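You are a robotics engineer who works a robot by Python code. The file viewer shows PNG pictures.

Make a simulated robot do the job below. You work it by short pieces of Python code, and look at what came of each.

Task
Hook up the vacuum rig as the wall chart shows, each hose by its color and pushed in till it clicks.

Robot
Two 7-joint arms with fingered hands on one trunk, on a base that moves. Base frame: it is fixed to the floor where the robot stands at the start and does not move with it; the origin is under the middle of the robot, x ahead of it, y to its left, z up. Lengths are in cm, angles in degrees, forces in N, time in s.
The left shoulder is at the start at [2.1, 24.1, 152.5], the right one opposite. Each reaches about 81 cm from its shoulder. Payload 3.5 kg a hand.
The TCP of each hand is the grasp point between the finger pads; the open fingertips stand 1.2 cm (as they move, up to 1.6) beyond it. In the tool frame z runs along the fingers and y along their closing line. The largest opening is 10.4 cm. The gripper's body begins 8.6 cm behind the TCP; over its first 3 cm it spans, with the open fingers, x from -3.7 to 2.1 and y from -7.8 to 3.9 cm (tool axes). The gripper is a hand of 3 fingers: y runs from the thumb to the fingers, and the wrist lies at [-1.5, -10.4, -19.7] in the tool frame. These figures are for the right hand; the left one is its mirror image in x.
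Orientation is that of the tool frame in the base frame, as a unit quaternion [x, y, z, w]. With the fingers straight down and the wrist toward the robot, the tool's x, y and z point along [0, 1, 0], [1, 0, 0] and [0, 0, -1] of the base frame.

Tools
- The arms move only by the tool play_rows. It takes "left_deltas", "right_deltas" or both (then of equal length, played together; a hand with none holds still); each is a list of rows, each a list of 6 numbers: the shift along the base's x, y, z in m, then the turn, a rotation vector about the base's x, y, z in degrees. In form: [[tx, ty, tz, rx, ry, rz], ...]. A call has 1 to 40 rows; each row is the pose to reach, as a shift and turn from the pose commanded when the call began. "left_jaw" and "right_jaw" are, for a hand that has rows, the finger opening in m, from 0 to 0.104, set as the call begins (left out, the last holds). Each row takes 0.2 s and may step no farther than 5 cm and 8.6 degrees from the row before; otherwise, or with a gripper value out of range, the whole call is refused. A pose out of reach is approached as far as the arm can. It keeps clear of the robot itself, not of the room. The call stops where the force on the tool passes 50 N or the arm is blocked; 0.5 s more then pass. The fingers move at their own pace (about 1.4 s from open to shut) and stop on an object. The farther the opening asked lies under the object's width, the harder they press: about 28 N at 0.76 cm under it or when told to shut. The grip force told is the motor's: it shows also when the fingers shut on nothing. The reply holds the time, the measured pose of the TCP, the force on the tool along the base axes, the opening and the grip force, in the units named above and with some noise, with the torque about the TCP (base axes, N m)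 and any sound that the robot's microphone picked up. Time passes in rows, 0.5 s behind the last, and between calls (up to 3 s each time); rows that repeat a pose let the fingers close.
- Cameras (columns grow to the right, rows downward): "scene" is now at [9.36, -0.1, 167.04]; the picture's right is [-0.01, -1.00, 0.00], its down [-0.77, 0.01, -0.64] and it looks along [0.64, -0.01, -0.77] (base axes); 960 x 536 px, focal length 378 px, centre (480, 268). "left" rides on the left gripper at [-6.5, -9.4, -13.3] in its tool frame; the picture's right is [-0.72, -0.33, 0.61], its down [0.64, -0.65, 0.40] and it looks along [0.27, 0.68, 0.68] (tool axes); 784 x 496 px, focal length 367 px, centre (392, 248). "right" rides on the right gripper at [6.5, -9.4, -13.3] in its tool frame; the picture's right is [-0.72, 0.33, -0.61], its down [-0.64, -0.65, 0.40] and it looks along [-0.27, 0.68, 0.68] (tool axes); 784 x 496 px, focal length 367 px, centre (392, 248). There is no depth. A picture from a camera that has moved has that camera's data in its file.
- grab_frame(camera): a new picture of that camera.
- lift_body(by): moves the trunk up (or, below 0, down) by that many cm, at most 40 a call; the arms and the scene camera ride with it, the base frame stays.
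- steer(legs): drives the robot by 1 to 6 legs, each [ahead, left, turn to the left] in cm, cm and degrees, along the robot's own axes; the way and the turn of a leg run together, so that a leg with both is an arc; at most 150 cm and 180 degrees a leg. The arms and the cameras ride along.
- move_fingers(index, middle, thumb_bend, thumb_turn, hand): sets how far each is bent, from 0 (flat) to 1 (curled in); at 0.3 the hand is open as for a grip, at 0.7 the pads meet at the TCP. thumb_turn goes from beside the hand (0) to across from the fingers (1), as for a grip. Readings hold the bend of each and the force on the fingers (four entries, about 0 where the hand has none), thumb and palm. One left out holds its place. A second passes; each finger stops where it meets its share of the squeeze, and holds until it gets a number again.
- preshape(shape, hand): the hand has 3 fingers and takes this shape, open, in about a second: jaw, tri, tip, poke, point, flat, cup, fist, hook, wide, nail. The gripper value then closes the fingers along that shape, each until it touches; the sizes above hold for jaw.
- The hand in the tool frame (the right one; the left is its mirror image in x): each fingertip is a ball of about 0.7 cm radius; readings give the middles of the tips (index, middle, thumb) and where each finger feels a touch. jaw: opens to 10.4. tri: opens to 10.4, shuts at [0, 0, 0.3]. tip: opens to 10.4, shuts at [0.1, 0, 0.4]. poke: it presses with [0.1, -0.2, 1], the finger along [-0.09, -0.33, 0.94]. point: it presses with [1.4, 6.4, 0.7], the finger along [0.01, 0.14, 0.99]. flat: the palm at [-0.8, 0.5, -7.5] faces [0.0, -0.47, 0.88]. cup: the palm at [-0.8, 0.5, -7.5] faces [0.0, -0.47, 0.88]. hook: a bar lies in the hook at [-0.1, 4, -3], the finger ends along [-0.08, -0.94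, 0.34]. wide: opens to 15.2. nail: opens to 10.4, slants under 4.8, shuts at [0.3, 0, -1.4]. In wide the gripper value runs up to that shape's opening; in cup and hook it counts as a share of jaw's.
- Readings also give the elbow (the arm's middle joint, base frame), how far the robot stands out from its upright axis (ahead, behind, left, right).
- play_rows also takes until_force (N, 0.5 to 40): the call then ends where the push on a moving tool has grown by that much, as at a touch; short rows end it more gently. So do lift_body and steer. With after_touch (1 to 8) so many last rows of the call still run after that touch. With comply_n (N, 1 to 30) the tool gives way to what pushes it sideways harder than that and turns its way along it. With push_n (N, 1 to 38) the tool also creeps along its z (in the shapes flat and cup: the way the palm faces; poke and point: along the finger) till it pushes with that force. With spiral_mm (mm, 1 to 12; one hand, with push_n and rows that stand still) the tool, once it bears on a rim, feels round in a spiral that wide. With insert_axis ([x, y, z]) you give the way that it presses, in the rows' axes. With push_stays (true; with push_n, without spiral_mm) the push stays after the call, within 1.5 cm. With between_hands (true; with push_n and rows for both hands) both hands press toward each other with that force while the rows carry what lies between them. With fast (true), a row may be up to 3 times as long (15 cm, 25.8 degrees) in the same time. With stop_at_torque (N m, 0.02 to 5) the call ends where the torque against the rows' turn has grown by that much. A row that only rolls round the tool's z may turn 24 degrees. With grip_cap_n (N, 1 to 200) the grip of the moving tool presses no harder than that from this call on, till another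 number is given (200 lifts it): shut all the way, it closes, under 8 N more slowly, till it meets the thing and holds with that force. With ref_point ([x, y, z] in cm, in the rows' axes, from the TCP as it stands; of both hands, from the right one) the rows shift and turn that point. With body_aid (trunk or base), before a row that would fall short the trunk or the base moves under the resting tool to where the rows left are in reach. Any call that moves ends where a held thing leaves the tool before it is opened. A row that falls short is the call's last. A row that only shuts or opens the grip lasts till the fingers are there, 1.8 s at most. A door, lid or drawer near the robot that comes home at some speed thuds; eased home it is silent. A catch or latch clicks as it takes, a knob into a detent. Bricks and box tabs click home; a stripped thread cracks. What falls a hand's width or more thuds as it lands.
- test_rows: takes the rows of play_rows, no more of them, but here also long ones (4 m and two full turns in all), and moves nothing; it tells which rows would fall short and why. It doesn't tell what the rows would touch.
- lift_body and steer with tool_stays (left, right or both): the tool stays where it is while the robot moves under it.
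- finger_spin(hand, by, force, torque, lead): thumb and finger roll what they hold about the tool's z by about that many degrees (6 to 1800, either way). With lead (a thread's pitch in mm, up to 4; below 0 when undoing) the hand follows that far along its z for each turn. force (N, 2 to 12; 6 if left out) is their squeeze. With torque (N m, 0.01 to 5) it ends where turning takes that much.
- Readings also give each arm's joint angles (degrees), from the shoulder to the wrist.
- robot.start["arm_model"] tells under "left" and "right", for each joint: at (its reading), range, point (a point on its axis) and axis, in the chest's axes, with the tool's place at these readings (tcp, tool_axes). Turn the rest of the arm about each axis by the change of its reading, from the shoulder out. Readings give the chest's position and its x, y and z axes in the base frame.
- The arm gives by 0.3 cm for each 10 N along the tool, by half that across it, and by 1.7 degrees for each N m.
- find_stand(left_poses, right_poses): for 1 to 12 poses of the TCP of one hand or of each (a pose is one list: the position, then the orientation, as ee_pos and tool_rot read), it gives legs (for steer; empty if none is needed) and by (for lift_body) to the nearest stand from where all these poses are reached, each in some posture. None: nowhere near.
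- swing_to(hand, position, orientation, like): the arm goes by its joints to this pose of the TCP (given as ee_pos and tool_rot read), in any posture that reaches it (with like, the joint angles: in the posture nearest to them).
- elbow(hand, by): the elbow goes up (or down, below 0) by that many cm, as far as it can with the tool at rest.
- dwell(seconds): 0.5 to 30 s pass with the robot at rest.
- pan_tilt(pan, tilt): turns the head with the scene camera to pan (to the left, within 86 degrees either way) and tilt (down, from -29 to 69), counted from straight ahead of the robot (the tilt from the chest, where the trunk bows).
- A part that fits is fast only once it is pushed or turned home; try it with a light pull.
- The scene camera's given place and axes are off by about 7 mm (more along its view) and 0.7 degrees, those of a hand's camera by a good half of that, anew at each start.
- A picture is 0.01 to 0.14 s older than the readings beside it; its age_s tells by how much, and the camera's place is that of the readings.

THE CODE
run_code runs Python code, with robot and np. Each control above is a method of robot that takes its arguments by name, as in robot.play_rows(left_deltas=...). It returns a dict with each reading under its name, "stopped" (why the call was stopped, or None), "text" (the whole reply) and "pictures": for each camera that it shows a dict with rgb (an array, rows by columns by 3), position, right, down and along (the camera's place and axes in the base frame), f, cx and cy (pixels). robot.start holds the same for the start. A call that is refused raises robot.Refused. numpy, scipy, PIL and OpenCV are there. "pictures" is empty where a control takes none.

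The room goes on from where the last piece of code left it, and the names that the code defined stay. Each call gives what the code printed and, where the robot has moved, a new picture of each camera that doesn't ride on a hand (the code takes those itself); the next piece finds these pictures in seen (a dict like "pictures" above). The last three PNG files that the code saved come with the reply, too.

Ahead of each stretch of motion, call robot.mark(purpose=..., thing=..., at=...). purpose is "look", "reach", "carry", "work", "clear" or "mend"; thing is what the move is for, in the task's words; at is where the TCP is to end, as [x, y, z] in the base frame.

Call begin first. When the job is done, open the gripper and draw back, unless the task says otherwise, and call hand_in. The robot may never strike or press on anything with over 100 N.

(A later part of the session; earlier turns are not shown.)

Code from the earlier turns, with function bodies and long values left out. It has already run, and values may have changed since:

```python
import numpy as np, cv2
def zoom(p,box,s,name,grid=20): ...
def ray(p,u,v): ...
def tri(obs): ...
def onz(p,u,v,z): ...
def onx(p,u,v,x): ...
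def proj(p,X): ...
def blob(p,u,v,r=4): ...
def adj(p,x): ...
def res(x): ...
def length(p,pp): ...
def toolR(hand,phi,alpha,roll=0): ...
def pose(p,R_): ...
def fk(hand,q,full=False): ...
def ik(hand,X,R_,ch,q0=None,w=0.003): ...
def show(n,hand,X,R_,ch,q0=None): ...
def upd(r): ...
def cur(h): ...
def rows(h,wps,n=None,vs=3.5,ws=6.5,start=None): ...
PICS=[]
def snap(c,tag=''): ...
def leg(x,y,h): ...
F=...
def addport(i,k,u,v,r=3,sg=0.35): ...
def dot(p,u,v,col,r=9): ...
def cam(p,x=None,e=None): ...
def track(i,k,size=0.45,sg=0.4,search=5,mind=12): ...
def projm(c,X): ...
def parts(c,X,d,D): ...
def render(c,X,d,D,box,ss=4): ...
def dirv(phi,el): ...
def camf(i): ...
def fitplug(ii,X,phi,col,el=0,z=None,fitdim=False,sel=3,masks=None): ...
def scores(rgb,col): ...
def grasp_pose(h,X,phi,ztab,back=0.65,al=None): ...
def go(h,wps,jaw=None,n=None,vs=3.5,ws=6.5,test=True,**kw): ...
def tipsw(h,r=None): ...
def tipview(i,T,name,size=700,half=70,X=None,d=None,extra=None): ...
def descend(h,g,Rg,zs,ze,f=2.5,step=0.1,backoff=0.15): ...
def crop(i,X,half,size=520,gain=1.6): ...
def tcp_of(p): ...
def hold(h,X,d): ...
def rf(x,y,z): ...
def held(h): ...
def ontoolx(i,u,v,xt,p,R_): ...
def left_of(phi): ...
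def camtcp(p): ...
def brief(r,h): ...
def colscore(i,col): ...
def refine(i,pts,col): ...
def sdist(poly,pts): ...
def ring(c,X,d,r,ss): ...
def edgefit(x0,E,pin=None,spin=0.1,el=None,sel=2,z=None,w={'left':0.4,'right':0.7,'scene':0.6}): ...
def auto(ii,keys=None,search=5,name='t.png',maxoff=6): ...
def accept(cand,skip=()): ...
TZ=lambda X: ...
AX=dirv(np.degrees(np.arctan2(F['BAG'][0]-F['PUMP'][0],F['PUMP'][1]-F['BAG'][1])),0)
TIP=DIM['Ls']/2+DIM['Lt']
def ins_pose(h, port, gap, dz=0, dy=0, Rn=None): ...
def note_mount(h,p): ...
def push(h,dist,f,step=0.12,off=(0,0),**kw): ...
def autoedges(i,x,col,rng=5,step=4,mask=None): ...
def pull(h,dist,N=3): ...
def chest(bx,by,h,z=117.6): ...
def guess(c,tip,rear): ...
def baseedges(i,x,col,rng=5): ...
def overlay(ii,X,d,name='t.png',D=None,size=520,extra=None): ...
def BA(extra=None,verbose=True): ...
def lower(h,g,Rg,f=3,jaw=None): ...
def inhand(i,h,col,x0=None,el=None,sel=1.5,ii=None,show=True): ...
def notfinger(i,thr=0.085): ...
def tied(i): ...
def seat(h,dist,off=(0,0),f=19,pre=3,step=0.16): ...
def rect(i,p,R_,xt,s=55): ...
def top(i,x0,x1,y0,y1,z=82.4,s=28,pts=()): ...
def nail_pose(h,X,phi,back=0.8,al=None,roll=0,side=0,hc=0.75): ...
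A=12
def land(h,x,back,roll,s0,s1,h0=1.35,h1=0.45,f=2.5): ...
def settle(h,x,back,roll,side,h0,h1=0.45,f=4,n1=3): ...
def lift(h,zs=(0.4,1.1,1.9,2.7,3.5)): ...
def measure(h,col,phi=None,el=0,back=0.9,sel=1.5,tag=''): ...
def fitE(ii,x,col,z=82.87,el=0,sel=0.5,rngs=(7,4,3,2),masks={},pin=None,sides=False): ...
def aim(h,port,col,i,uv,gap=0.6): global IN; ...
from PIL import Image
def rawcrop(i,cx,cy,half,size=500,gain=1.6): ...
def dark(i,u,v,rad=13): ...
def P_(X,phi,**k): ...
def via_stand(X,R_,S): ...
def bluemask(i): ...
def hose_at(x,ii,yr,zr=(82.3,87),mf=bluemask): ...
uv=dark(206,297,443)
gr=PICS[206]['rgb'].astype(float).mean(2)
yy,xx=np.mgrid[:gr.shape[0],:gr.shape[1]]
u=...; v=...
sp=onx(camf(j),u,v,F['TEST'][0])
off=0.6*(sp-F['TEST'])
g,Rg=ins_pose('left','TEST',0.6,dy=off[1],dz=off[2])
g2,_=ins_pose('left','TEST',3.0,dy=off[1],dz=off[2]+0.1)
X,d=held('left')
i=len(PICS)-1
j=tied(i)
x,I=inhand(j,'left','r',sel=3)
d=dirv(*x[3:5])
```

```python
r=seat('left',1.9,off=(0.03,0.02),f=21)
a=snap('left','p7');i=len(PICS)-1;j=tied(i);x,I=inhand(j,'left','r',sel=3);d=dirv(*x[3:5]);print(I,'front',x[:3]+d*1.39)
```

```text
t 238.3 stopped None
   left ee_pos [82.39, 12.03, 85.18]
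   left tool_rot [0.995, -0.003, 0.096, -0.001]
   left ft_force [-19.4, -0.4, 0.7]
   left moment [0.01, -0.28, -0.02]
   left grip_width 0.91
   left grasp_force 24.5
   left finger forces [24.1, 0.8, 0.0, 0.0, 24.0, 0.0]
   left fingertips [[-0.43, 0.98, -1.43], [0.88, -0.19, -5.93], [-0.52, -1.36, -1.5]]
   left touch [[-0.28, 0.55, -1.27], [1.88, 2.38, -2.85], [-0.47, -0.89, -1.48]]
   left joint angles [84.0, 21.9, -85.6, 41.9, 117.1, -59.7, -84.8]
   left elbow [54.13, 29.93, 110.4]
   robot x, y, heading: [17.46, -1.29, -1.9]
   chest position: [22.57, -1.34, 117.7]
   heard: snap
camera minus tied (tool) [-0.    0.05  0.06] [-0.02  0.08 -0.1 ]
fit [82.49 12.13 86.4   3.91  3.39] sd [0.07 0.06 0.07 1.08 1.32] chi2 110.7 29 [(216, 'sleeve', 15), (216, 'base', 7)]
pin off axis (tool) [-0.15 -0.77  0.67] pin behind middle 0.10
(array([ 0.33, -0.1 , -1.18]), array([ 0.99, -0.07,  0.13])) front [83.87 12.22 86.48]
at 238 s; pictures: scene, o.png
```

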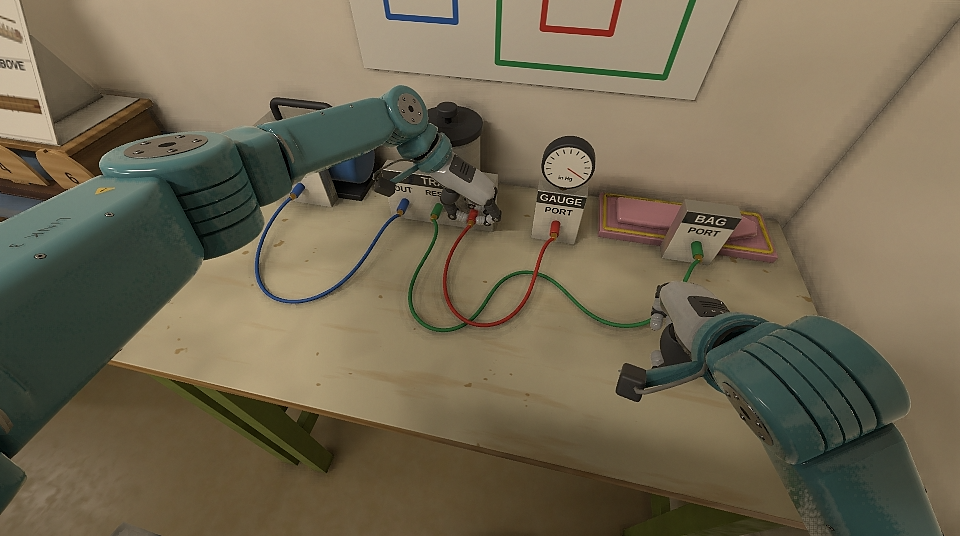

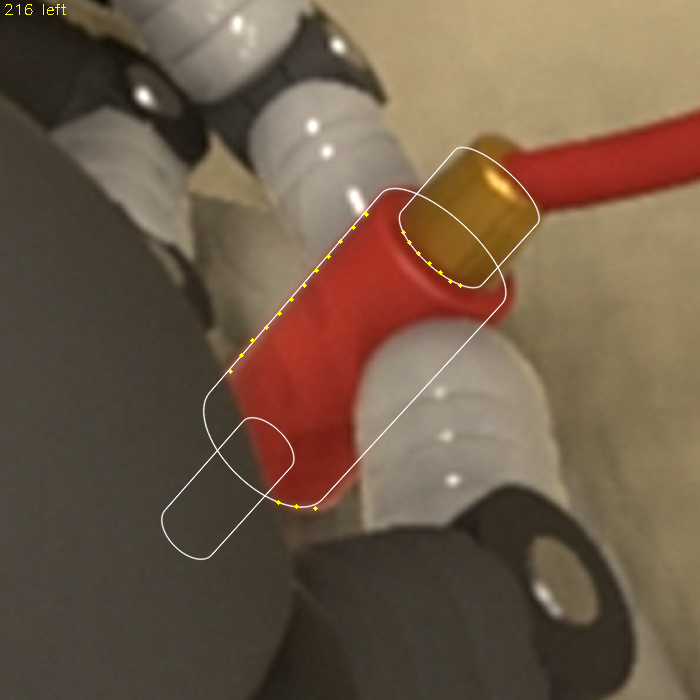

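```python
r=pull('left',1.1,N=4)
```

```text
pull [82.22, 12.27, 85.25] [3.4, -0.6, -1.7] [21.5, 0.0, 0.0, 0.1, 20.3, 0.0] None ['left_mean force: [3.7, -0.46, -2.18]', 'right_mean force: [0.15, 0.28, 0.15]']
at 240 s; pictures: scene
```

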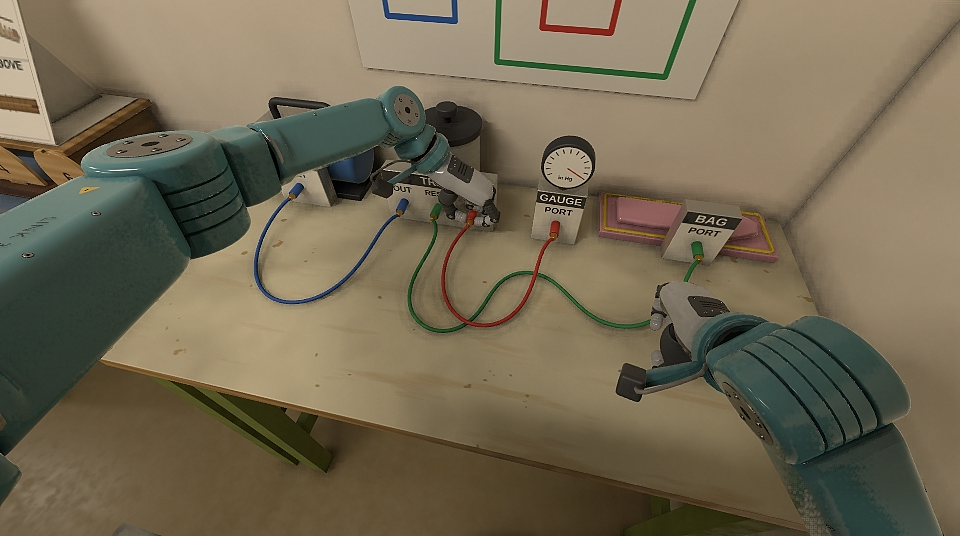

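```python
p,R_=cur('left');T=np.array((61,36,97.))
wps=[(p+[-1.4,0.0,2.8],R_),(np.array((74,18,93.)),toolR('left',18,A)),(T,toolR('left',65,A))]
rr=[[0.002,0,-0.0003,0,0,0]]*3+rows('left',wps)
t=robot.test_rows(left_deltas=rr)['text'];print(len(rr),t[:200]);assert t.startswith('every')
robot.mark(purpose='clear',thing='red hose plug in TRAP TEST',at=[float(v) for v in T])
r=upd(robot.play_rows(left_deltas=rr,left_jaw=0.026));brief(r,'left')
s=snap('scene','end');k=len(PICS)-1;a=snap('left','end');b=snap('right','end')
tiles=[]
for port,col in (('PUMP','b'),('OUT','b'),('RESIN','g'),('TEST','r'),('GAUGE','r'),('BAG','g')):
    X=np.array(F[port])-AX*1.39;overlay([k],X,AX,'t.png',size=400);tiles.append(np.array(Image.open('t.png')))
Image.fromarray(np.vstack([np.hstack(tiles[:3]),np.hstack(tiles[3:])])).save('o.png')
Image.fromarray(np.hstack([a['rgb'],b['rgb']])).save('p.png')
Image.fromarray(robot.start['pictures']['scene']['rgb']).save('t.png')
```

```text
19 every row is in reach
left fingertips at the last pose, as now bent (base frame): [[61.2, 34.9, 98.3], [60.3, 35.7, 102.9], [59.1, 36.0, 98.4]]
t 243.9 stopped None
   left ee_pos [60.52, 36.01, 97.08]
   left tool_rot [0.84, 0.532, 0.086, -0.057]
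   left ft_force [0.4, -0.5, -0.1]
   left moment [0.04, -0.01, 0.02]
   left grip_width 2.68
   left grasp_force 0.1
   left finger forces [0.0, 0.0, 0.1, 0.1, 0.0, 0.1]
   left fingertips [[-0.18, 1.97, -1.4], [0.9, -0.37, -4.85], [-0.29, -2.16, -1.55]]
   left joint angles [101.2, 96.1, -94.2, 132.0, 68.1, -55.7, 15.2]
   left elbow [26.3, 53.24, 116.97]
   robot x, y, heading: [17.47, -1.3, -1.9]
   chest position: [22.83, -1.46, 117.81]
at 244 s; pictures: scene, o.png, p.png, t.png
```

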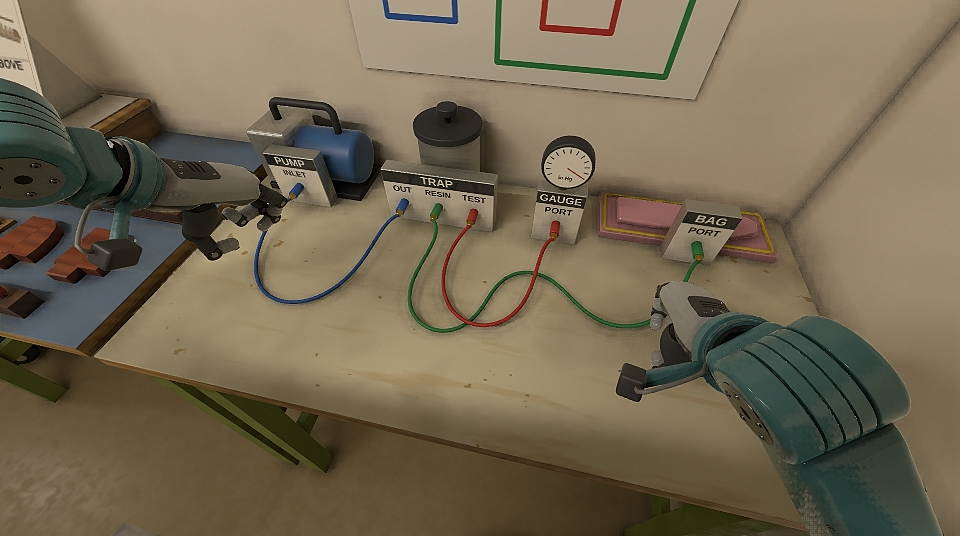

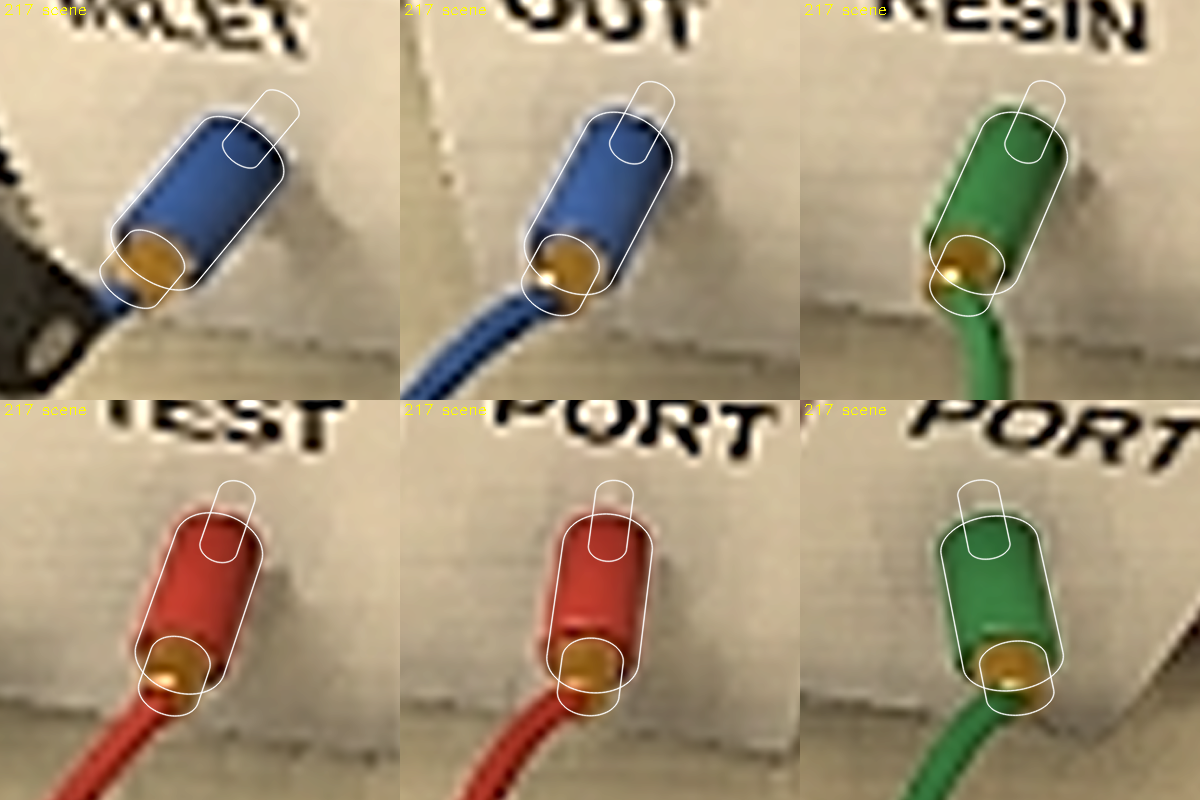

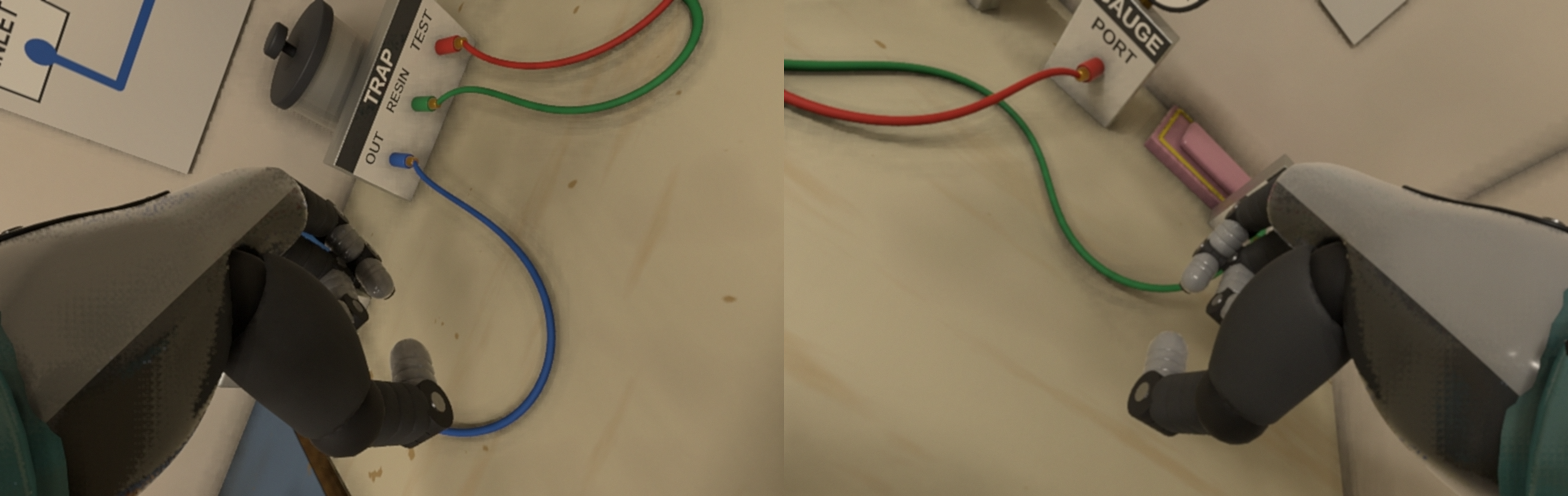

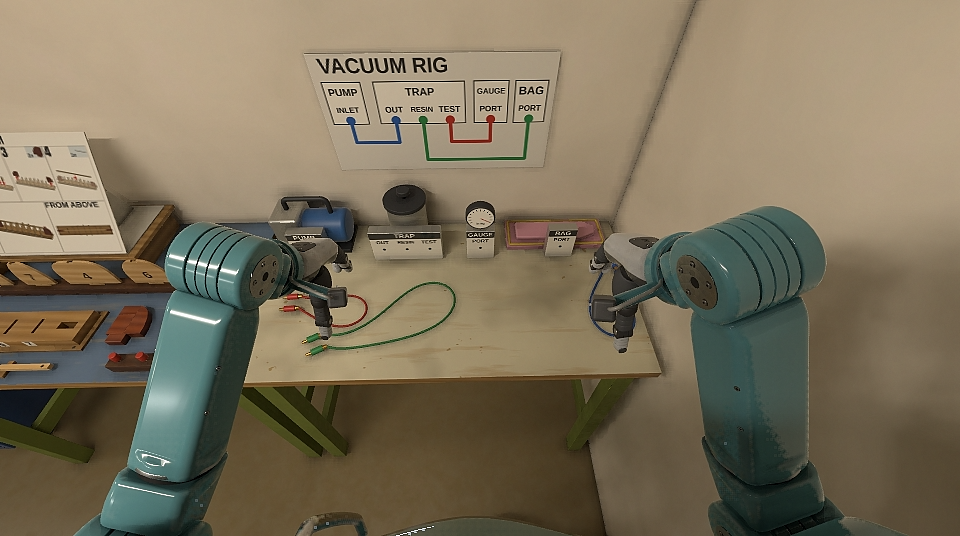

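Request:
hand_in()

```text
Handed in.
```

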